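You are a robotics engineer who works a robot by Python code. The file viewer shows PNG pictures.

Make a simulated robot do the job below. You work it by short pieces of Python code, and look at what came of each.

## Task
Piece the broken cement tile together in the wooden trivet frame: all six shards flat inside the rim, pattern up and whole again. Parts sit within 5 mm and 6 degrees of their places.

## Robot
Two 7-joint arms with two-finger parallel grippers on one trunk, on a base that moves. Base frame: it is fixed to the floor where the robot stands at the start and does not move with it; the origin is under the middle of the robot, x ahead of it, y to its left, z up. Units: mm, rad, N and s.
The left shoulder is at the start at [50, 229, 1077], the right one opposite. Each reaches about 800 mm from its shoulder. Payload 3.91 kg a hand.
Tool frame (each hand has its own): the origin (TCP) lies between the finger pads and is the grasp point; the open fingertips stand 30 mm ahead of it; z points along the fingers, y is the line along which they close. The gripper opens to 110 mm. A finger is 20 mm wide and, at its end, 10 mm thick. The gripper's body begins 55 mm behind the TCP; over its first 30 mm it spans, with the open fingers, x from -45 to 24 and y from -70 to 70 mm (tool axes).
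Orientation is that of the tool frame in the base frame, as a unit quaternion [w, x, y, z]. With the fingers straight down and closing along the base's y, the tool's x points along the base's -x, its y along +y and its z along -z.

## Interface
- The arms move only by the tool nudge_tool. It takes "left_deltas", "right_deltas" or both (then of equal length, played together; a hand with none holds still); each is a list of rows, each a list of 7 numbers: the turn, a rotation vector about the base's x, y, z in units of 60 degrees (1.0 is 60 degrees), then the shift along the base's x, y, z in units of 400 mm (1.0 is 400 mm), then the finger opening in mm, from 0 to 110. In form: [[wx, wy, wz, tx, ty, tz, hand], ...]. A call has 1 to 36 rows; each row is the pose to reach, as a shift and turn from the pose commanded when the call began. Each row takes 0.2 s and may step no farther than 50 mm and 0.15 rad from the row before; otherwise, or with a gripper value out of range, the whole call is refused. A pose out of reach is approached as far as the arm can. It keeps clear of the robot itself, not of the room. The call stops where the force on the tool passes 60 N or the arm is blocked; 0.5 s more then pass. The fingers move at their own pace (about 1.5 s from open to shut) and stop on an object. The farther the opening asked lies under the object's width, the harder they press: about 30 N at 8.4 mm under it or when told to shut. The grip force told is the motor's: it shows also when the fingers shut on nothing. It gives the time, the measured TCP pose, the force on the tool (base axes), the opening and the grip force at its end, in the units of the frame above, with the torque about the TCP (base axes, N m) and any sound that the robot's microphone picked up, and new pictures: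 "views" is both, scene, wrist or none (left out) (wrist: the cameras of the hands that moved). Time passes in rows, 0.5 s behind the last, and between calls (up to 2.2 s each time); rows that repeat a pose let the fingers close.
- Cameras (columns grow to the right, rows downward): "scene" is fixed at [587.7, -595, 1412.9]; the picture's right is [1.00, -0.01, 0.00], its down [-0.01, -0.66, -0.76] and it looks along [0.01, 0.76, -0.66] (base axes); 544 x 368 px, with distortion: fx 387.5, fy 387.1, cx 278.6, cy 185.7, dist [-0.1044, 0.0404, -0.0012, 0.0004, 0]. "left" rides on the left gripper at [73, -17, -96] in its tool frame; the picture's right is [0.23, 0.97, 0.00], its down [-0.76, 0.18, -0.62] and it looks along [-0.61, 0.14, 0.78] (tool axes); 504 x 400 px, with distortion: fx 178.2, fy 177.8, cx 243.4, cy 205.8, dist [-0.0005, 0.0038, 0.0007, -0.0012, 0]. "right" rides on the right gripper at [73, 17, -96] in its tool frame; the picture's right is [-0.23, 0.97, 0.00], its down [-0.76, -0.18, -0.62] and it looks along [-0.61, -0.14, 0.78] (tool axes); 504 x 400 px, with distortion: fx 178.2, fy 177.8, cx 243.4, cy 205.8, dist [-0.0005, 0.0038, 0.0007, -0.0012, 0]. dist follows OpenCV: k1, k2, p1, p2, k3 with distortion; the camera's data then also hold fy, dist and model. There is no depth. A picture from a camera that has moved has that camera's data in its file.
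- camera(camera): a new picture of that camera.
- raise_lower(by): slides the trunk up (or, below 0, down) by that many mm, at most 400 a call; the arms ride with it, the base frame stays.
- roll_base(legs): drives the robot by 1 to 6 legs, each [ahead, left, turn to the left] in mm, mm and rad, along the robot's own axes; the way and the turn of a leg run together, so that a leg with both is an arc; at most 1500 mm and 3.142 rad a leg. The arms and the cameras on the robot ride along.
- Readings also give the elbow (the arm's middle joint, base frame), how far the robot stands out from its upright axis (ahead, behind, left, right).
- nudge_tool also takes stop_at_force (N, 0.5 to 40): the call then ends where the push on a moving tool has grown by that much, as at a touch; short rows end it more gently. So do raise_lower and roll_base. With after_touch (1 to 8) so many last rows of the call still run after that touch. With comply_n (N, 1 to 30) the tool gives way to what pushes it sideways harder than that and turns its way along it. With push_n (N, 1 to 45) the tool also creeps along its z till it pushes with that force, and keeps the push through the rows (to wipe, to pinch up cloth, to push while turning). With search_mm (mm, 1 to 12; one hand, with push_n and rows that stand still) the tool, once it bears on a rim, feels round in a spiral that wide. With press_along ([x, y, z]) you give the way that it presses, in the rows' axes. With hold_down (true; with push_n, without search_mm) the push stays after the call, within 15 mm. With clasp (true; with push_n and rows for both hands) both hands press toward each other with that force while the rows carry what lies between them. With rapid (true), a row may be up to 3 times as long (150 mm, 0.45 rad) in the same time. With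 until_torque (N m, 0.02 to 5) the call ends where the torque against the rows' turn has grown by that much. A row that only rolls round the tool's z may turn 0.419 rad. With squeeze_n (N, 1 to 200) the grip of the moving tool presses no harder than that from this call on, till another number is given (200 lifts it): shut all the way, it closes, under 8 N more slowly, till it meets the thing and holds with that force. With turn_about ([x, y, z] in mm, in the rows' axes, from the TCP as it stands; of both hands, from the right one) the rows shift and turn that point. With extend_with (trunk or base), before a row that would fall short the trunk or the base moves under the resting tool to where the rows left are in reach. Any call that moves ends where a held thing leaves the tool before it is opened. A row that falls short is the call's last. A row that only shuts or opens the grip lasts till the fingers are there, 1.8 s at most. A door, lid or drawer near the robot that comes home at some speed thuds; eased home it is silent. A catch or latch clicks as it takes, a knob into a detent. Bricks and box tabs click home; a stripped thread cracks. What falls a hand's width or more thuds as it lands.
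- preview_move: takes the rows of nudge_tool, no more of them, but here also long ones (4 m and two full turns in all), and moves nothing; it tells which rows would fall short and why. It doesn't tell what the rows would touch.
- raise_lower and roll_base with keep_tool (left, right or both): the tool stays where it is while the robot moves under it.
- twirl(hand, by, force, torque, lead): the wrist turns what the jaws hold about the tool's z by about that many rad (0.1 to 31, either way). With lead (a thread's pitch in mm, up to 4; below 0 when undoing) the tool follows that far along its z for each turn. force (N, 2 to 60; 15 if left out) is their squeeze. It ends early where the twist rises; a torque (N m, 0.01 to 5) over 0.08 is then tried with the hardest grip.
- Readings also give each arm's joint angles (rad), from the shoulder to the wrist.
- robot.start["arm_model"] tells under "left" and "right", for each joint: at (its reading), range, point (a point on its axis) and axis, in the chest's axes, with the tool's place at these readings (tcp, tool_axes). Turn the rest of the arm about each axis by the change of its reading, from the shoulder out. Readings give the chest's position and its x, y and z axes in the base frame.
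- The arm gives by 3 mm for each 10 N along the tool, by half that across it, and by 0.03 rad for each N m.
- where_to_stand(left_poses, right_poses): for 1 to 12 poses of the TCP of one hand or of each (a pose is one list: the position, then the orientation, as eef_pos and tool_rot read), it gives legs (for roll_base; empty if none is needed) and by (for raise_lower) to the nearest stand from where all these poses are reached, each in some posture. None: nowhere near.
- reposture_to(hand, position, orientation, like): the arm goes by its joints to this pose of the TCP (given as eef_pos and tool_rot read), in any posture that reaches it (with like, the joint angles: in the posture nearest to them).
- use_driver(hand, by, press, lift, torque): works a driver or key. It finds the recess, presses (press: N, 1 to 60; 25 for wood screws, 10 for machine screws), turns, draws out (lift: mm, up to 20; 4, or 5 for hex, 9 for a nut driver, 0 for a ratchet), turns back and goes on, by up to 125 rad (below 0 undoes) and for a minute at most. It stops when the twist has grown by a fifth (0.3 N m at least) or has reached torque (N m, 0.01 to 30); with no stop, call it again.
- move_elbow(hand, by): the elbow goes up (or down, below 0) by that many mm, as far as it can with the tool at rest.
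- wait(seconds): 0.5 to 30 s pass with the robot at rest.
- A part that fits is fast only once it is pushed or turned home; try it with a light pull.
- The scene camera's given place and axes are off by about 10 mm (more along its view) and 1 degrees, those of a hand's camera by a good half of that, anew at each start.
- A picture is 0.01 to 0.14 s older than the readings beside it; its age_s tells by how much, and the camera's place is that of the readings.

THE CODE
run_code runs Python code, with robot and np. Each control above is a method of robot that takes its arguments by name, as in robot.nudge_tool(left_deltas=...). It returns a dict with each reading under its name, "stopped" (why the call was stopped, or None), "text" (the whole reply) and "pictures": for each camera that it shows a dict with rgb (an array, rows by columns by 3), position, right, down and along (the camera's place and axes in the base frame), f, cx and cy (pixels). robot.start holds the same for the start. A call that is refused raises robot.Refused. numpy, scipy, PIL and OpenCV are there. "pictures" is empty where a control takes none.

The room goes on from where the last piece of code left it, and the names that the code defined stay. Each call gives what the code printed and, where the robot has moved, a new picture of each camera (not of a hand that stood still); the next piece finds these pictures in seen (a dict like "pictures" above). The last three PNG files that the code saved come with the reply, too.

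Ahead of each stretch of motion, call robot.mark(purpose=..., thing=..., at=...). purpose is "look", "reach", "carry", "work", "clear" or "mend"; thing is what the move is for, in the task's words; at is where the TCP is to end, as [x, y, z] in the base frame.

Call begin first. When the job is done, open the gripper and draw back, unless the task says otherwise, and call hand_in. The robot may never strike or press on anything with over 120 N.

Request:
begin()

```text
The code runs in /workdir/runs/start0.
clock: 0.0
left_eef_pos: [452.2, 164.0, 1038.6]
left_tool_rot: [0.001, 0.0, 1.0, 0.0]
left_contact_force: [0.3, -0.5, 0.0]
left_wrist_torque: [0.02, -0.03, 0.01]
left_finger_gap: 109.9
left_grasp_force: 0.0
left_joint angles: [1.623, 0.627, -1.15, 1.691, 1.674, -2.011, 1.098]
left_elbow: [310.0, 397.2, 1095.8]
right_eef_pos: [388.6, -153.1, 1001.6]
right_tool_rot: [0.0, 0.001, 1.0, -0.001]
right_contact_force: [0.1, -0.2, 0.0]
right_wrist_torque: [-0.02, -0.01, 0.01]
right_finger_gap: 110.1
right_grasp_force: 0.1
right_joint angles: [1.475, 0.679, -1.061, 1.995, -1.45, 2.011, -1.819]
right_elbow: [303.0, -410.8, 1061.4]
trunk travel left (down, up): [-297.0, 206.0]
robot x, y, heading: [3.9, 2.4, 0.002]
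stands out: [498.0, 295.0, 467.0, 479.0]
chest position: [-0.1, -1.9, 1076.5]
chest axes: [[1.0, 0.0, 0.0], [0.0, 1.0, 0.0], [0.0, 0.0, 1.0]]
at 0 s; pictures: scene, right, left
```

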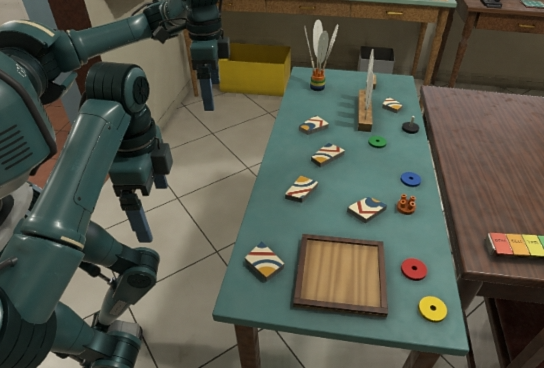

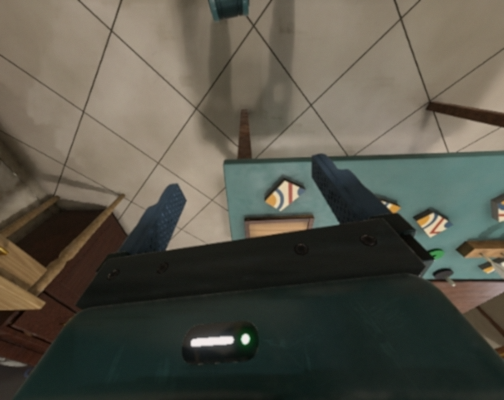

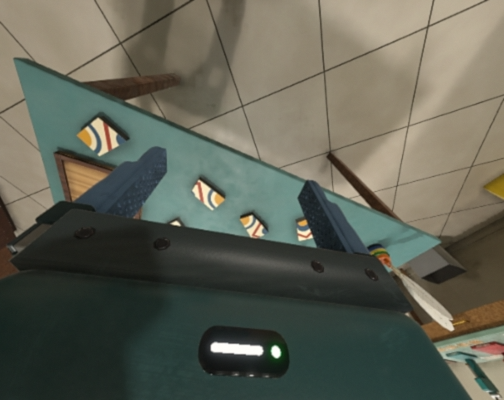

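```python
import cv2, json
from PIL import Image
S=robot.start
print(S.keys())
for k,p in S['pictures'].items():
    print(k,{a:(b if a!='rgb' else b.shape) for a,b in p.items()})
print(S['arm_model'])
im=S['pictures']['scene']['rgb']
Image.fromarray(im[50:368,190:490]).resize((1200,1272),Image.BICUBIC).save('a.png')
```

```text
dict_keys(['stopped', 'text', 'clock', 'left_eef_pos', 'left_tool_rot', 'left_contact_force', 'left_wrist_torque', 'left_finger_gap', 'left_grasp_force', 'left_joint angles', 'left_elbow', 'right_eef_pos', 'right_tool_rot', 'right_contact_force', 'right_wrist_torque', 'right_finger_gap', 'right_grasp_force', 'right_joint angles', 'right_elbow', 'trunk travel left (down, up)', 'robot x, y, heading', 'stands out', 'chest position', 'chest axes', 'pictures', 'arm_model'])
scene {'position': array([ 587.7, -595. , 1412.9]), 'right': array([ 0.9999, -0.0106,  0.    ]), 'down': array([-0.0069, -0.6556, -0.7551]), 'along': array([ 0.008 ,  0.755 , -0.6557]), 'f': 387.5, 'cx': 278.6, 'cy': 185.7, 'fy': 387.1, 'dist': array([-0.1044,  0.0404, -0.0012,  0.0004,  0.    ]), 'model': 'radial', 'age_s': 0.049, 'rgb': (368, 544, 3)}
right {'position': array([ 316.3, -134.3, 1099.2]), 'right': array([ 0.2274,  0.9738, -0.0011]), 'down': array([ 0.7615, -0.1771,  0.6235]), 'along': array([ 0.607 , -0.1427, -0.7817]), 'f': 178.2, 'cx': 243.4, 'cy': 205.8, 'fy': 177.8, 'dist': array([-0.0005,  0.0038,  0.0007, -0.0012,  0.    ]), 'model': 'radial', 'age_s': 0.04, 'rgb': (400, 504, 3)}
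left {'position': array([ 380.4,  147.2, 1133.8]), 'right': array([-0.2281,  0.9736, -0.0015]), 'down': array([0.7601, 0.1791, 0.6247]), 'along': array([ 0.6085,  0.1413, -0.7808]), 'f': 178.2, 'cx': 243.4, 'cy': 205.8, 'fy': 177.8, 'dist': array([-0.0005,  0.0038,  0.0007, -0.0012,  0.    ]), 'model': 'radial', 'age_s': 0.047, 'rgb': (400, 504, 3)}
{'left': {'at': [1.62246, 0.62657, -1.15052, 1.69122, 1.67412, -2.0101, 1.09781], 'range': [[-1.15192, 2.96706], [-0.40143, 2.56563], [-2.56563, 2.56563], [0.03491, 2.51327], [-2.86234, 2.86234], [-2.00713, 2.00713], [-3.00197, 3.00197]], 'point': [[50.0, 164.6, 0.0], [50.0, 229.0, 0.0], [125.2, 283.5, 3.9], [311.0, 396.0, 21.7], [368.0, 328.6, 64.5], [452.1, 164.4, 151.6], [452.2, 164.4, 96.6]], 'axis': [[0.0, -1.0, 0.0], [-0.0517, 0.0, 0.9987], [-0.809, -0.5864, -0.0419], [0.2861, -0.3305, -0.8994], [-0.4126, 0.8047, -0.4269], [-0.8897, -0.4565, -0.0006], [-0.0014, 0.0013, 1.0]], 'slides': [False, False, False, False, False, False, False], 'tcp': [452.4, 164.2, -38.4], 'tool_axes': [[-1.0, -0.001, -0.0014], [-0.001, 1.0, -0.0013], [0.0014, -0.0013, -1.0]]}, 'right': {'at': [1.47428, 0.67858, -1.06151, 1.99421, -1.44967, 2.00992, -1.81828], 'range': [[-1.15192, 2.96706], [-0.40143, 2.56563], [-2.56563, 2.56563], [0.03491, 2.51327], [-2.86234, 2.86234], [-2.00713, 2.00713], [-3.00197, 3.00197]], 'point': [[50.0, -164.6, 0.0], [50.0, -229.0, 0.0], [122.1, -287.4, -7.0], [302.1, -410.0, -14.6], [342.3, -331.6, 28.4], [387.6, -152.6, 115.2], [387.6, -152.6, 60.2]], 'axis': [[0.0, -1.0, 0.0], [-0.0963, 0.0, -0.9954], [0.7749, -0.6276, -0.075], [-0.2205, -0.3796, 0.8985], [0.2217, 0.8776, 0.4252], [-0.9695, 0.2449, 0.0], [0.0, -0.0001, -1.0]], 'slides': [False, False, False, False, False, False, False], 'tcp': [387.6, -152.6, -74.8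], 'tool_axes': [[-1.0, 0.0, 0.0], [0.0, 1.0, -0.0001], [0.0, -0.0001, -1.0]]}}
at 0 s; pictures: a.png
```

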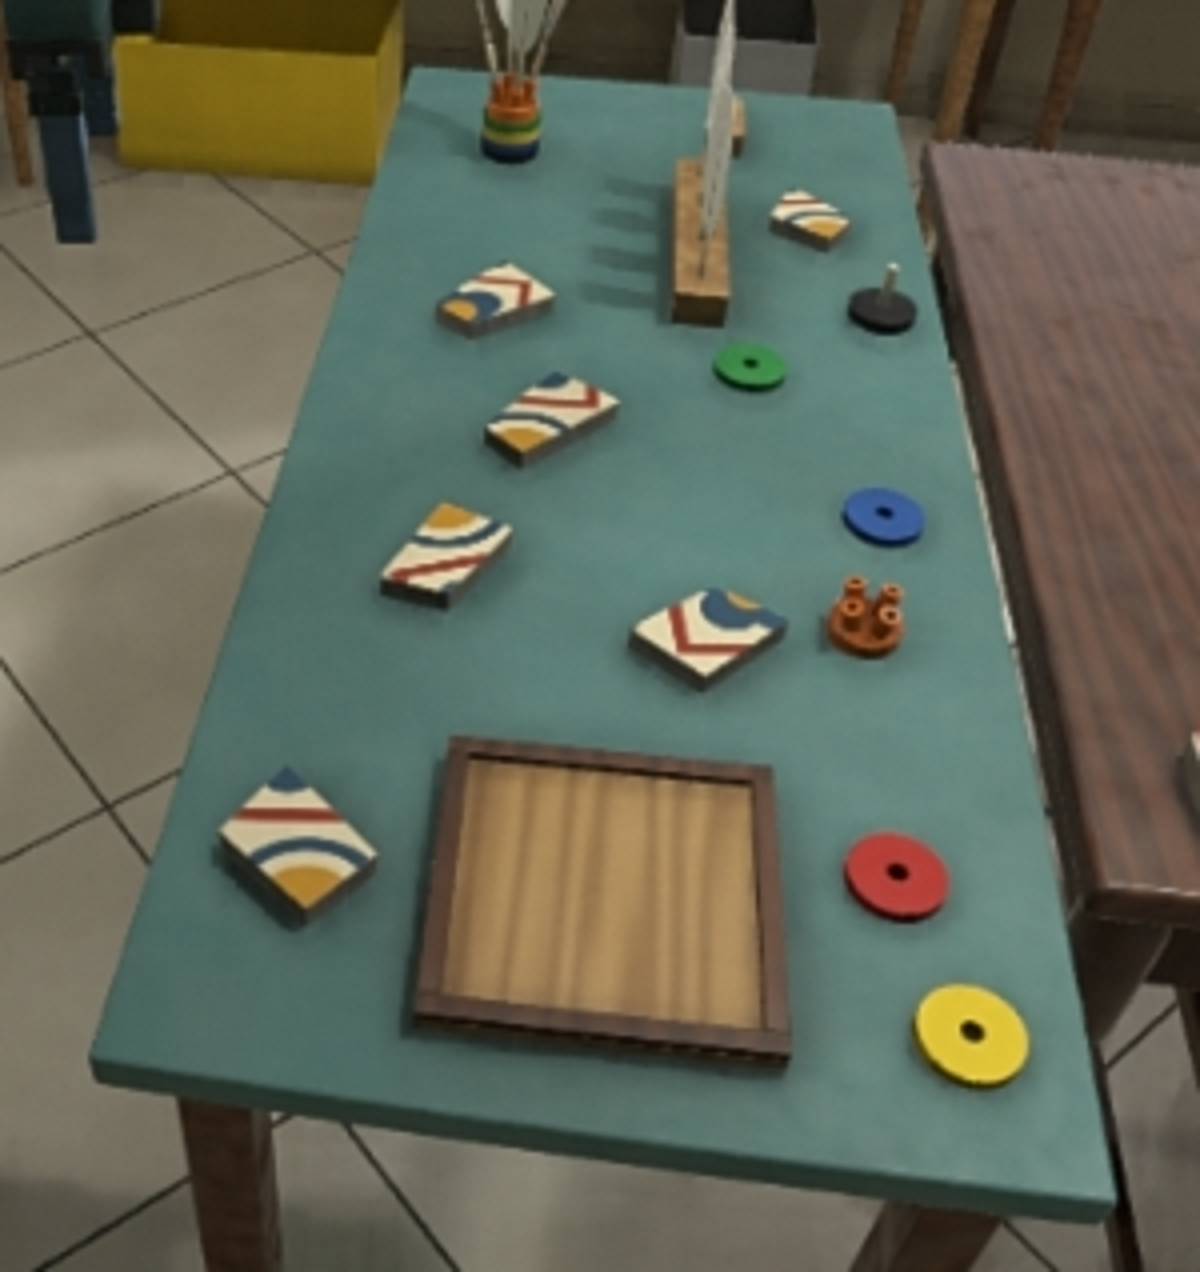

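```python
from scipy.spatial.transform import Rotation as Rot
def grab(cam,n=6):
    ps=[robot.camera(camera=cam)['pictures'][cam] for i in range(n)]
    p=dict(ps[-1]); p['rgb']=np.mean([q['rgb'].astype(np.float32) for q in ps],0)
    return p
def KD(p): return np.array([[p['f'],0,p['cx']],[0,p['fy'],p['cy']],[0,0,1.]]),np.array(p['dist'],float)
def Rc(p):
    R=np.array([p['right'],p['down'],p['along']]); u,s,v=np.linalg.svd(R); return u@v
def proj(p,X):
    X=np.asarray(X,float); sh=X.shape[:-1]
    c=(X.reshape(-1,3)-p['position'])@Rc(p).T
    x=c[:,0]/c[:,2];y=c[:,1]/c[:,2];k1,k2,p1,p2,k3=p['dist'];r=x*x+y*y
    d=1+k1*r+k2*r*r
    xd=x*d+2*p1*x*y+p2*(r+2*x*x); yd=y*d+p1*(r+2*y*y)+2*p2*x*y
    return np.stack([p['f']*xd+p['cx'],p['fy']*yd+p['cy']],-1).reshape(sh+(2,))
def ray(p,uv):
    K,D=KD(p); n=cv2.undistortPoints(np.array(uv,float).reshape(-1,1,2),K,D).reshape(-1,2)
    d=np.c_[n,np.ones(len(n))]@Rc(p); return d/np.linalg.norm(d,axis=1,keepdims=True)
def onz(p,uv,z):
    d=ray(p,uv); return p['position']+d*((z-p['position'][2])/d[:,2])[:,None]
def tri(obs):
    A=np.zeros((3,3));b=np.zeros(3)
    for p,uv in obs:
        d=ray(p,uv)[0];M=np.eye(3)-np.outer(d,d);A+=M;b+=M@p['position']
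    X=np.linalg.solve(A,b); return X,[np.round(proj(p,X)-uv,1) for p,uv in obs]
def ortho(p,x0,x1,y0,y1,z,s):
    # image: columns = +x, rows = -y
    xs=x0+np.arange(int((x1-x0)*s))/s; ys=y1-np.arange(int((y1-y0)*s))/s
    X,Y=np.meshgrid(xs,ys); uv=proj(p,np.stack([X,Y,np.full_like(X,z)],-1)).astype(np.float32)
    return np.clip(cv2.remap(p['rgb'].astype(np.float32),uv[...,0],uv[...,1],cv2.INTER_CUBIC),0,255).astype(np.uint8)
def crop(p,u0,u1,v0,v1,s,grid=10):
    im=np.clip(cv2.resize(p['rgb'][v0:v1,u0:u1].astype(np.float32),None,fx=s,fy=s,interpolation=cv2.INTER_CUBIC),0,255).astype(np.uint8)
    for u in range(-(-u0//grid)*grid,u1,grid):
        x=int((u-u0+.5)*s);cv2.line(im,(x,0),(x,8),(255,255,0),1);cv2.putText(im,str(u),(x-12,20),0,.4,(255,255,0),1)
    for v in range(-(-v0//grid)*grid,v1,grid):
        y=int((v-v0+.5)*s);cv2.line(im,(0,y),(8,y),(255,255,0),1);cv2.putText(im,str(v),(10,y+4),0,.4,(255,255,0),1)
    return im
def save(n,im): Image.fromarray(np.clip(im,0,255).astype(np.uint8)).save(n)
np.set_printoptions(precision=2,suppress=True,linewidth=160)
sc0=grab('scene',10);r0=grab('right',8);l0=grab('left',8)
save('a.png',crop(r0,210,504,140,300,4,20))
save('b.png',crop(l0,0,330,40,260,4,20))
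save('c.png',crop(sc0,200,400,160,340,6,20))
```

```text
at 0 s; pictures: a.png, b.png, c.png
```

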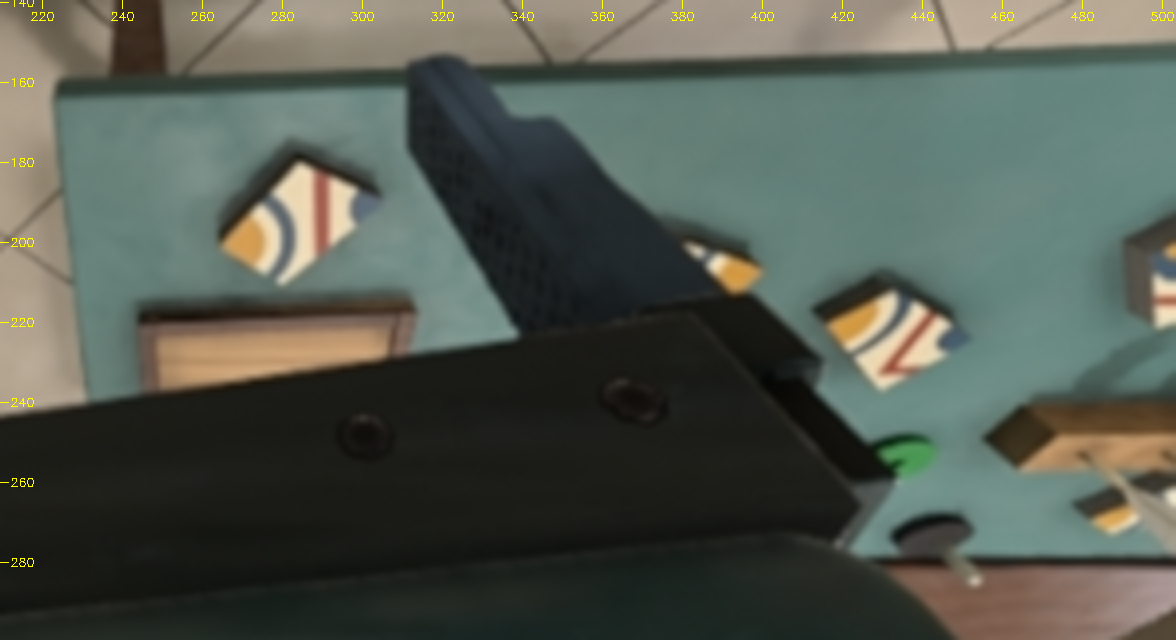

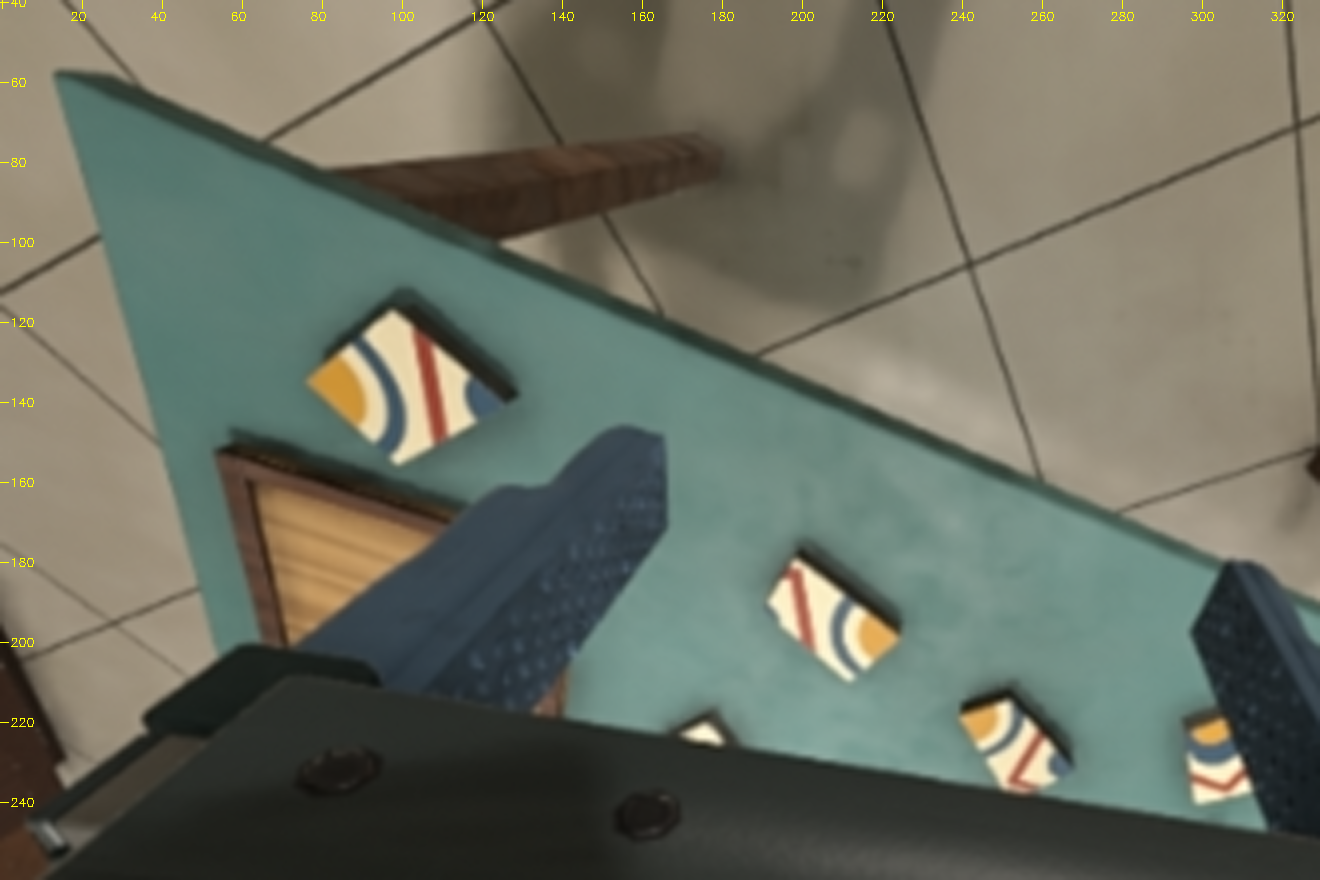

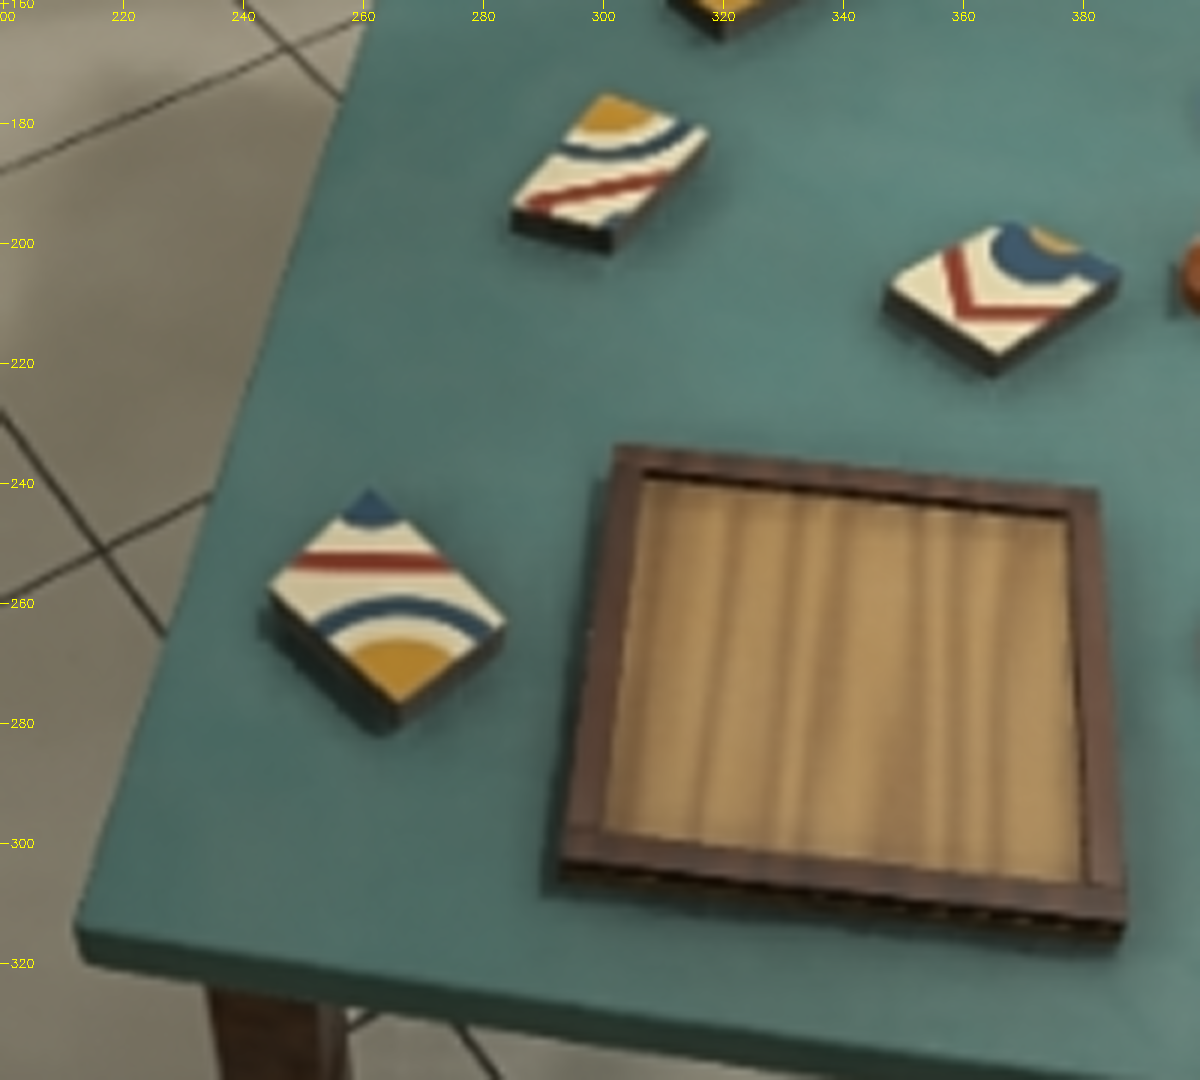

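```python
def px(x,y,u0,v0,s): return np.array([u0+x/s-.5,v0+y/s-.5])
R_=lambda x,y:(r0,px(x,y,210,140,4)); L_=lambda x,y:(l0,px(x,y,0,40,4)); S_=lambda x,y:(sc0,px(x,y,200,160,6))
pts={'A_y':[R_(219,243),L_(306,381),S_(400,704)],'A_l':[R_(300,160),L_(395,308),S_(268,585)],'A_r':[R_(280,287),L_(397,466),S_(508,622)],'A_b':[R_(383,201),L_(514,403),S_(371,487)],
'tab':[R_(56,98),L_(54,72),S_(75,925)],'fr':[R_(138,324),L_(217,453),S_(559,858)],'B_y':[R_(764,271),L_(901,634),S_(607,93)],'B_r':[L_(851,682),S_(710,132)],'fr2':[R_(416,311),S_(615,444)]}
for k,o in pts.items(): print(k,*tri(o), tri(o[:2])[0])
```

```text
A_y [ 563.32 -142.3   777.86] [array([0.7, 0.8]), array([1.1, 1.8]), array([-2.4,  1.6])] [ 560.42 -143.48  777.78]
A_l [518.06 -92.56 778.5 ] [array([1. , 0.3]), array([0.5, 2. ]), array([-1.9,  1.4])] [516.28 -94.14 777.21]
A_r [ 600.12 -111.37  780.1 ] [array([1. , 0.1]), array([0.2, 2. ]), array([-2. ,  1.8])] [ 598.5  -113.18  778.35]
A_b [553.01 -49.36 777.65] [array([ 1.8, -0.3]), array([-0.4,  2.2]), array([-1.6,  2. ])] [552.93 -51.67 773.44]
tab [ 463.24 -210.53  759.93] [array([ 0.2, -0.1]), array([1.6, 2.8]), array([-1.7,  0.5])] [ 460.88 -209.9   762.15]
fr [ 614.24 -200.54  776.98] [array([0.9, 0.5]), array([0.5, 1.5]), array([-2.1,  1.7])] [ 612.69 -202.3   775.5 ]
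B_y [648.29 161.92 782.34] [array([ 2.2, -0.1]), array([-0.1,  2.4]), array([-1.4,  2.6])] [647.91 160.35 777.97]
B_r [689.95 137.91 784.8 ] [array([0.4, 1.8]), array([-1.4,  1.4])] [689.95 137.91 784.8 ]
fr2 [642.66 -31.35 779.31] [array([1.7, 1.2]), array([-0.9,  2. ])] [642.66 -31.35 779.31]
at 0 s; pictures: none, as the robot has not moved
```

```python
def grid(im,x0,y1,s,step=50):
    im=im.copy();h,w=im.shape[:2]
    for x in range(int(-(-x0//step)*step),int(x0+w/s),step):
        c=int((x-x0)*s);cv2.line(im,(c,0),(c,10),(255,255,0),1);cv2.putText(im,str(x),(c-12,22),0,.4,(255,255,0),1)
    for y in range(int(y1//step*step),int(y1-h/s),-step):
        r=int((y1-y)*s);cv2.line(im,(0,r),(10,r),(255,255,0),1);cv2.putText(im,str(y),(12,r+4),0,.4,(255,255,0),1)
    return im
save('a.png',grid(ortho(sc0,430,1100,-300,800,778,1.2),430,800,1.2))
save('b.png',grid(ortho(sc0,490,860,-260,190,778,3),490,190,3,20))
```

```text
at 0 s; pictures: a.png, b.png
```

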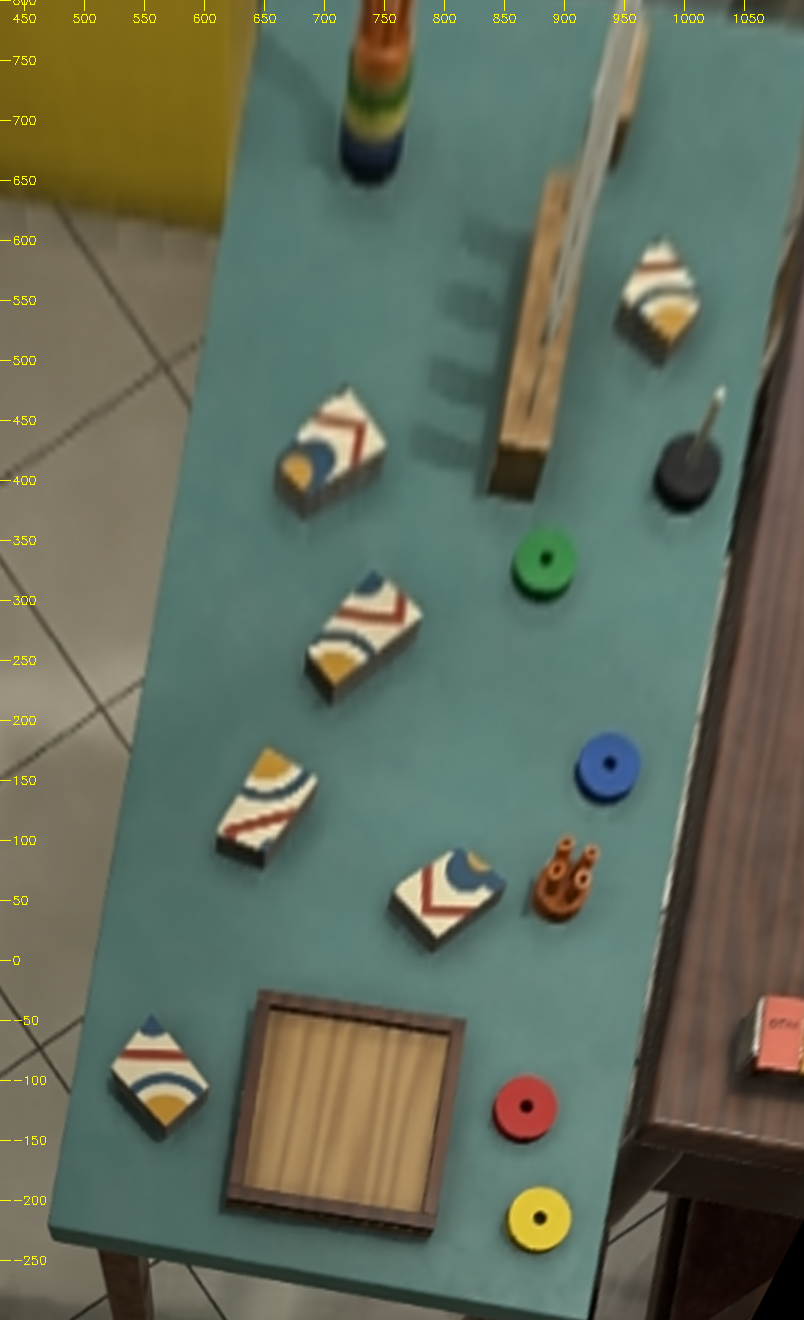

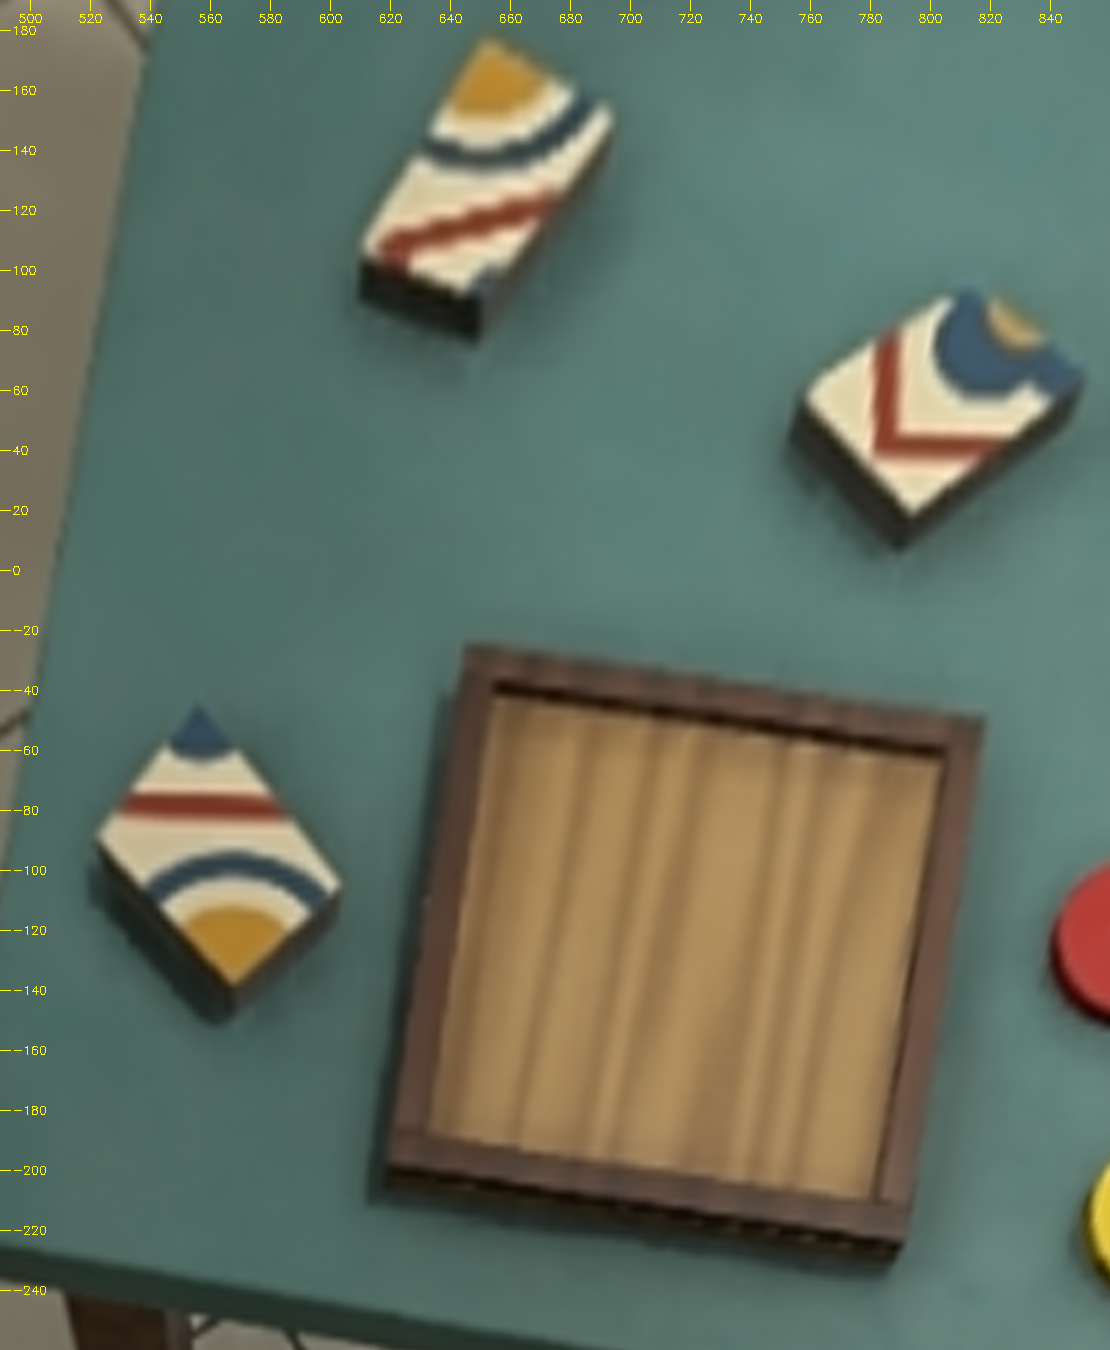

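```python
cen={'A':(562,-92),'B':(650,135),'C':(803,57),'D':(733,277),'E':(707,435),'F':(980,560)}
def panel(p,c,z=778,h=60,s=4): return grid(ortho(p,c[0]-h,c[0]+h,c[1]-h,c[1]+h,z,s),c[0]-h,c[1]+h,s,20)
ims=[panel(sc0,c) for c in cen.values()]
save('a.png',np.vstack([np.hstack(ims[:3]),np.hstack(ims[3:])]))
save('b.png',np.vstack([np.hstack([panel(l0,cen[k]) for k in 'ABD']),np.hstack([panel(r0,cen['A']),panel(l0,cen['E']),panel(r0,cen['D'])])]))
save('c.png',crop(sc0,290,440,10,160,7,10))
```

```text
at 0 s; pictures: a.png, b.png, c.png
```

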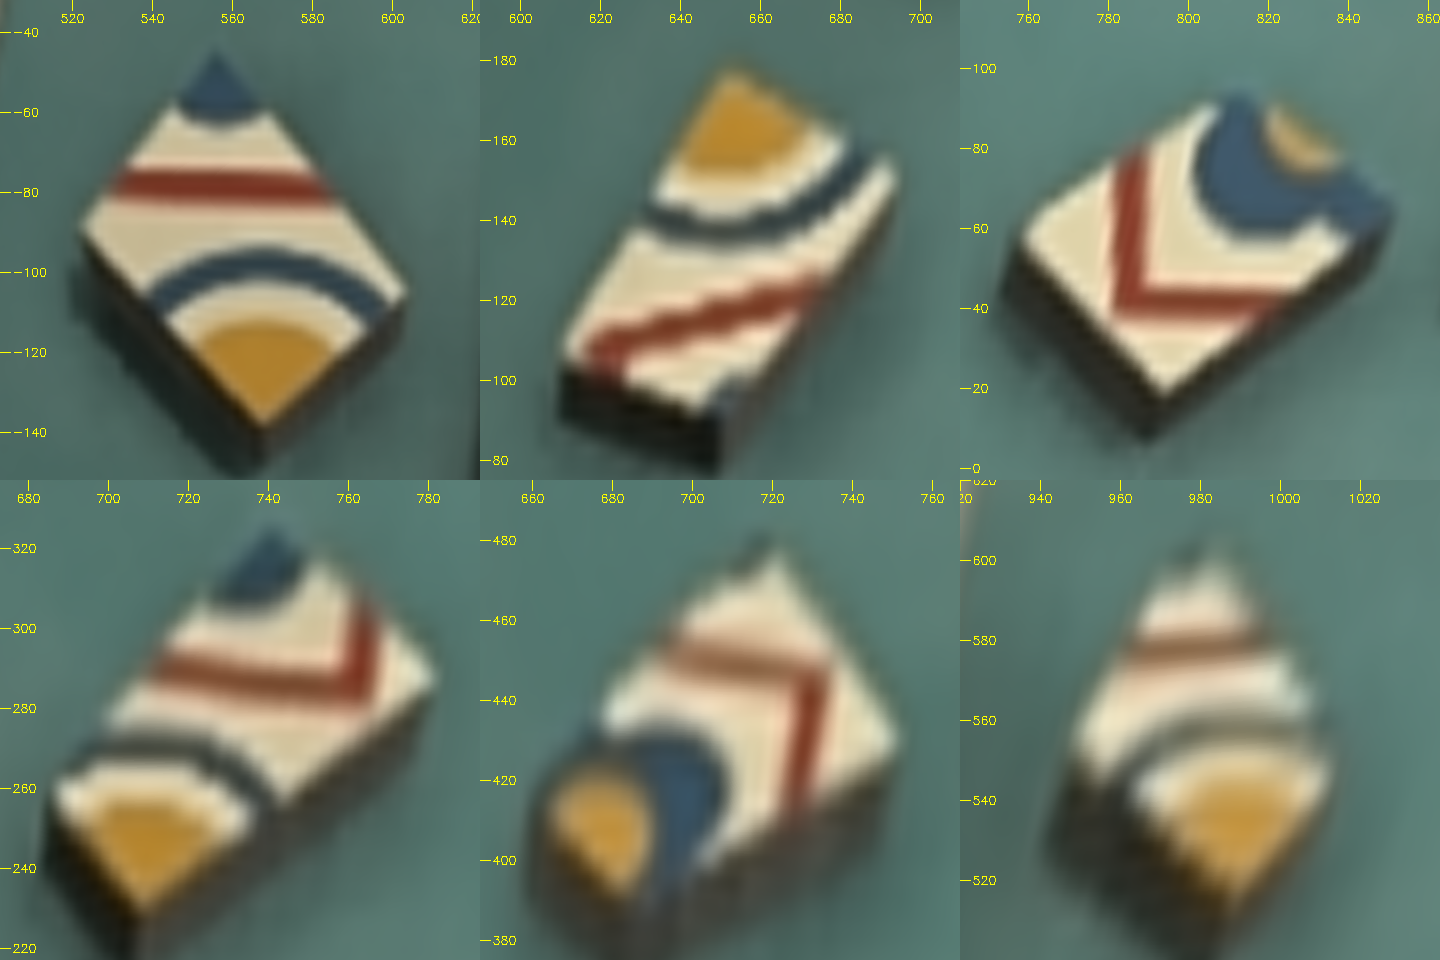

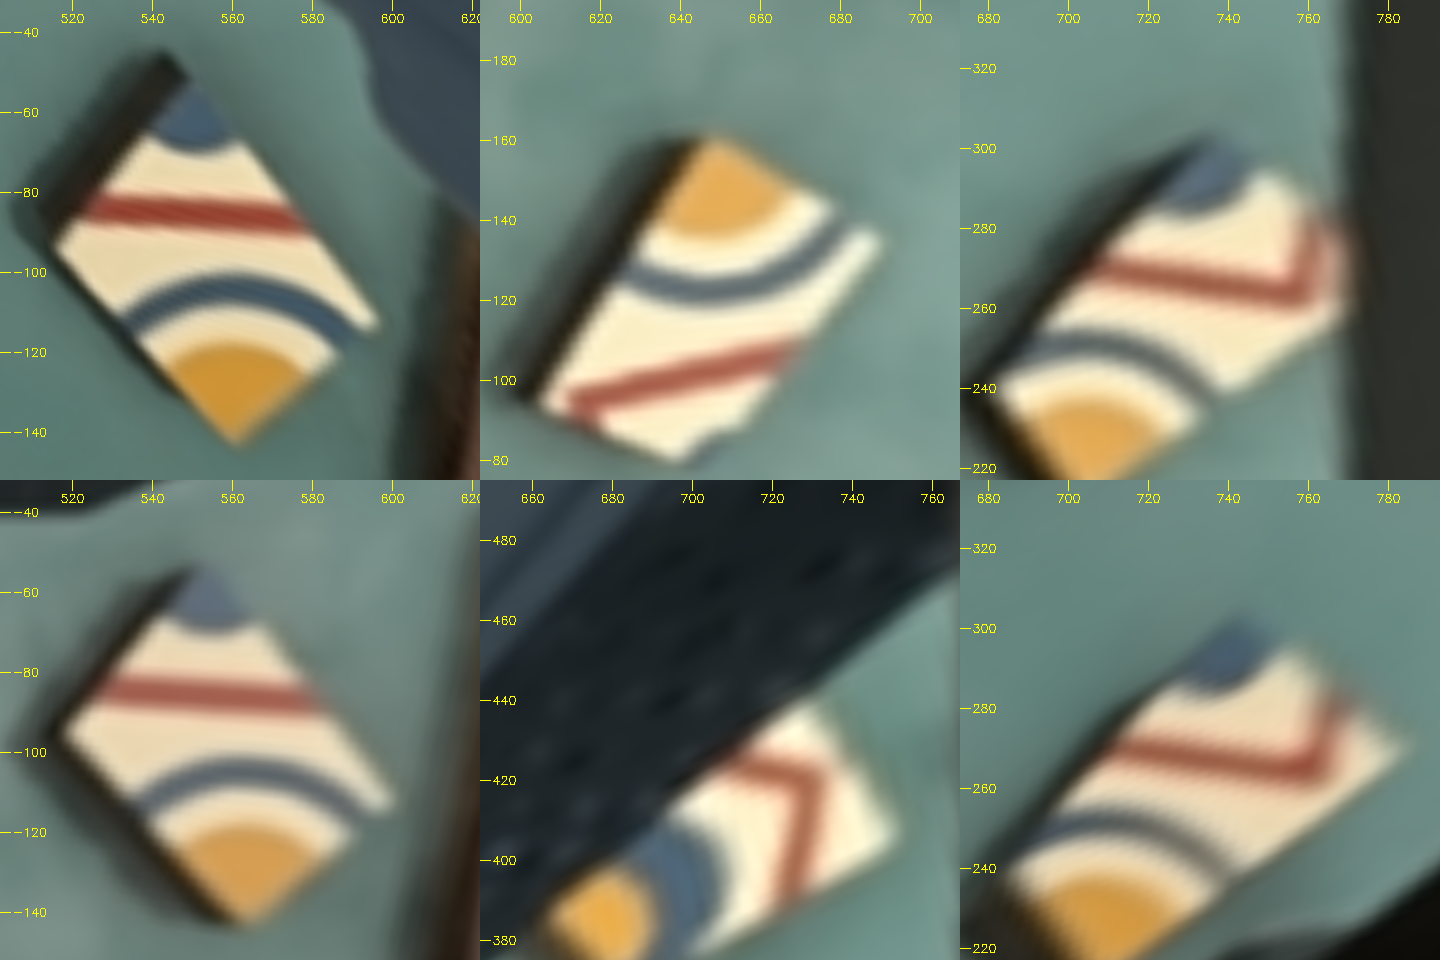

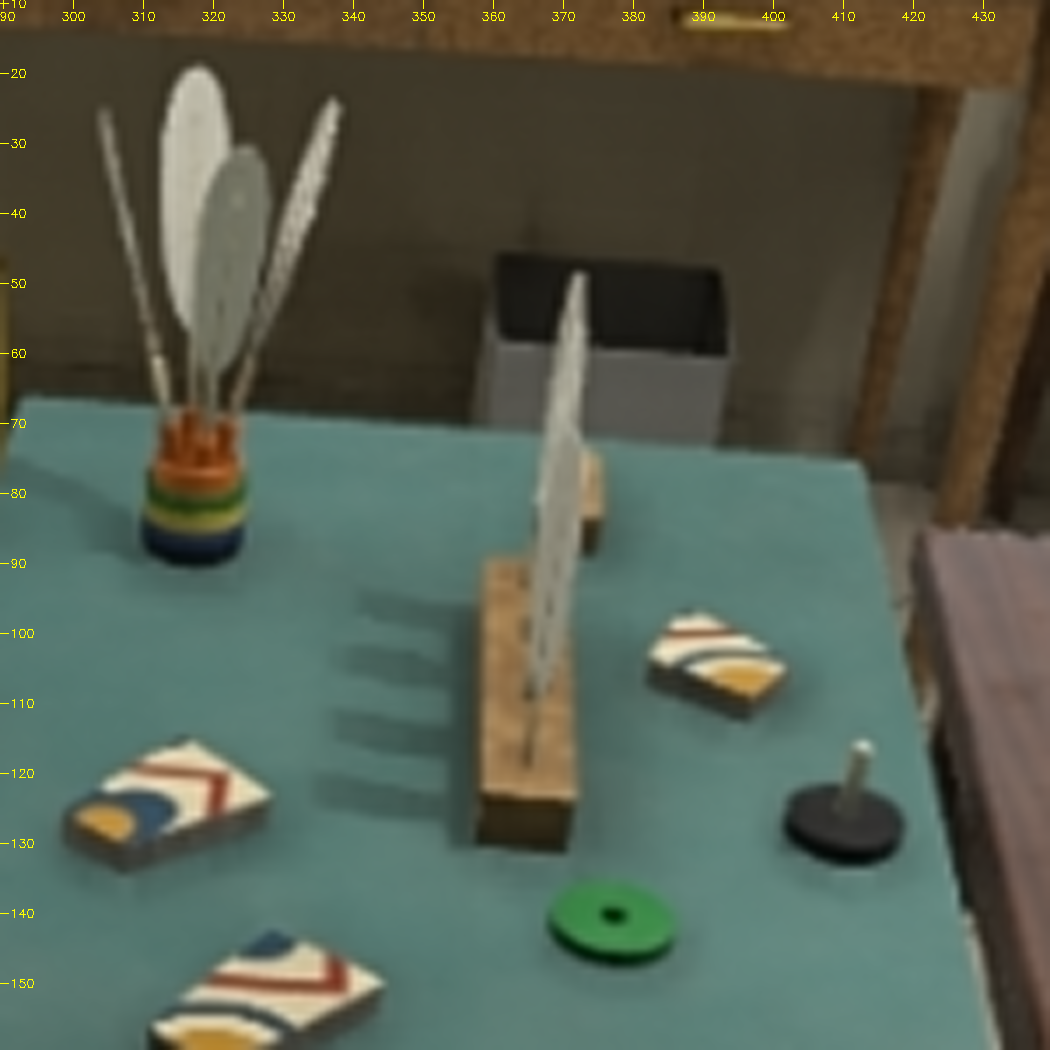

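```python
def gam(im,g=0.6): return 255*(np.clip(im,0,255)/255.)**g
save('a.png',gam(crop(sc0,0,280,0,368,4,20)))
save('b.png',gam(crop(r0,0,504,0,400,2,40)))
print(onz(r0,[(210,18),(248,14)],60), onz(r0,[(245,112)],0), onz(l0,[(178,78)],0))
def quat(yaw):
    q=(Rot.from_euler('z',yaw,degrees=True)*Rot.from_quat([0,1,0,0])).as_quat(); return [q[3],q[0],q[1],q[2]]
for name,ps in {'F':[[975,520,800]+quat(45)],'all':[[975,520,800]+quat(45),[760,-100,805]+quat(0)],'main':[[705,410,800]+quat(30),[760,-170,805]+quat(0),[800,45,800]+quat(45),[560,-95,800]+quat(45)]}.items():
    print(name,robot.where_to_stand(left_poses=ps)['text'])
```

```text
[[ 144.82 -233.03   60.  ]
 [ 168.65  -81.11   60.  ]] [[ 521.1  -173.94    0.  ]] [[ 515.   -169.64    0.  ]]
F legs: [[375.0, 300.0, 0.0], [0.0, 0.0, -0.262]]
by: -100.0
all legs: [[300.0, 225.0, 0.0], [0.0, 0.0, -1.047]]
by: 0.0
main legs: [[150.0, 0.0, 0.0], [0.0, 0.0, -1.047]]
by: 0.0
at 0 s; pictures: scene, a.png, b.png
```

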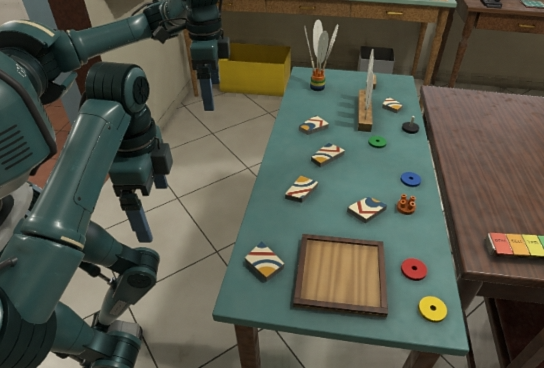

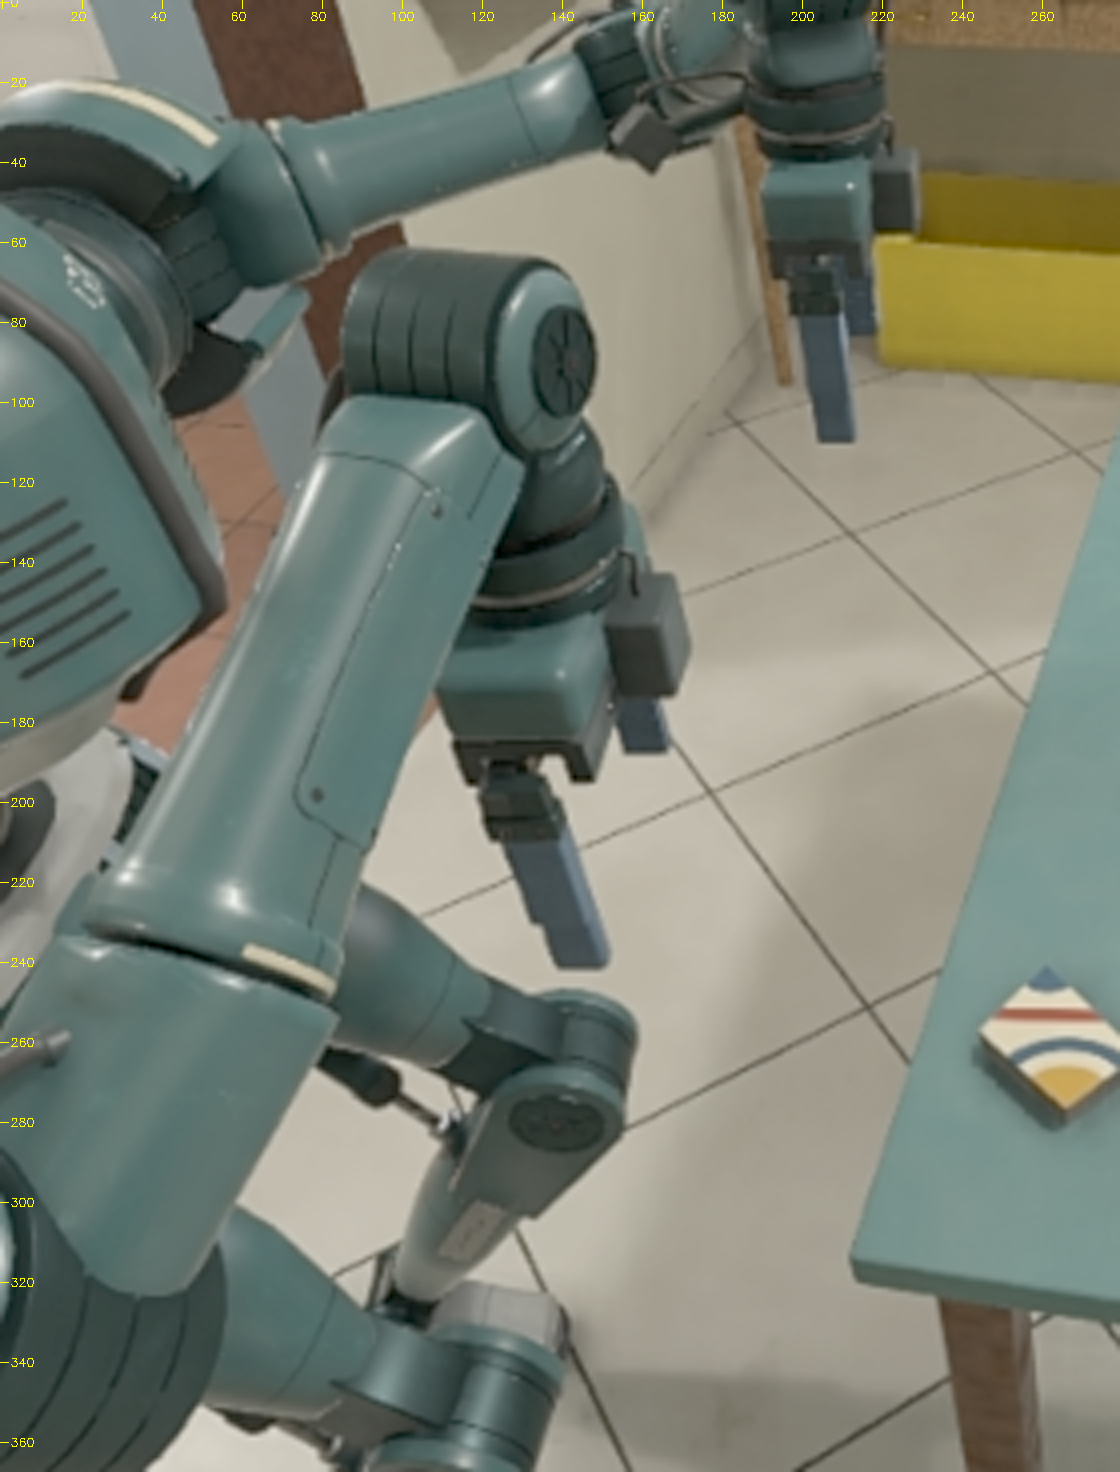

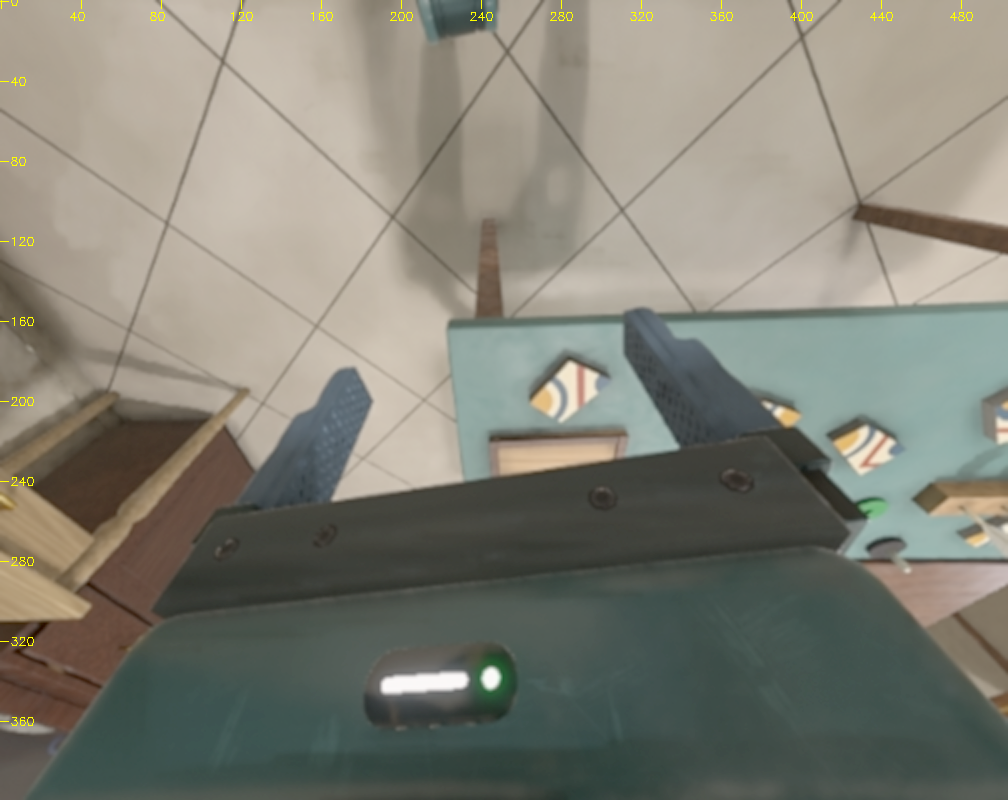

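```python
def qR(q): return Rot.from_quat([q[1],q[2],q[3],q[0]]).as_matrix()
for h,p in (('left',l0),('right',r0)):
    R=qR(S[h+'_tool_rot']);t=np.array(S[h+'_eef_pos'])
    print(S[h+'_tool_rot'],R.T@(p['position']-t)); print(np.round(Rc(p)@R,4).tolist())
rr=robot.camera(camera='left');print(rr['text'],rr.keys())
def nomcam(h):
    sg=1 if h=='left' else -1
    a=np.radians(13.15)*sg; b=np.arcsin(0.624)
    right=np.array([np.sin(a),np.cos(a),0]); rad=np.array([np.cos(a),-np.sin(a),0])
    down=-rad*np.cos(b)+np.array([0,0,-np.sin(b)]); along=np.cross(right,down)
    return np.array([right,down,along]),np.array([72.6,-17*sg,-96.])
ims=[]
for h,p in (('left',l0),('right',r0)):
    Rn,tn=nomcam(h);print(Rn)
    q=dict(p);q.update(position=tn,right=Rn[0],down=Rn[1],along=Rn[2])
    im=gam(crop(p,90,400,135,270,5,20),.7).astype(np.uint8).copy()
    for sg in(-1,1):
        for P in ([[10,55,-30],[10,55,30],[-10,55,30],[-10,55,-30]],[[10,55,30],[10,65,30],[10,65,0]]):
            uv=proj(q,np.array(P)*[1,sg,1]); cv2.polylines(im,[((uv-[90,135]+.5)*5).astype(np.int32)],False,(255,0,0),1)
    ims.append(im)
save('a.png',np.vstack(ims))
```

```text
[0.001, 0.0, 1.0, 0.0] [ 71.61 -16.8  -95.34]
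[[0.2281, 0.9736, 0.0011], [-0.7613, 0.1791, -0.6232], [-0.6069, 0.1413, 0.7821]]
[0.0, 0.001, 1.0, -0.001] [ 72.34  18.46 -97.64]
[[-0.2255, 0.9743, -0.0008], [-0.7618, -0.1768, -0.6232], [-0.6073, -0.1399, 0.7821]]
taken dict_keys(['stopped', 'text', 'taken', 'pictures'])
[[ 0.23  0.97  0.  ]
 [-0.76  0.18 -0.62]
 [-0.61  0.14  0.78]]
[[-0.23  0.97  0.  ]
 [-0.76 -0.18 -0.62]
 [-0.61 -0.14  0.78]]
at 0 s; pictures: a.png
```

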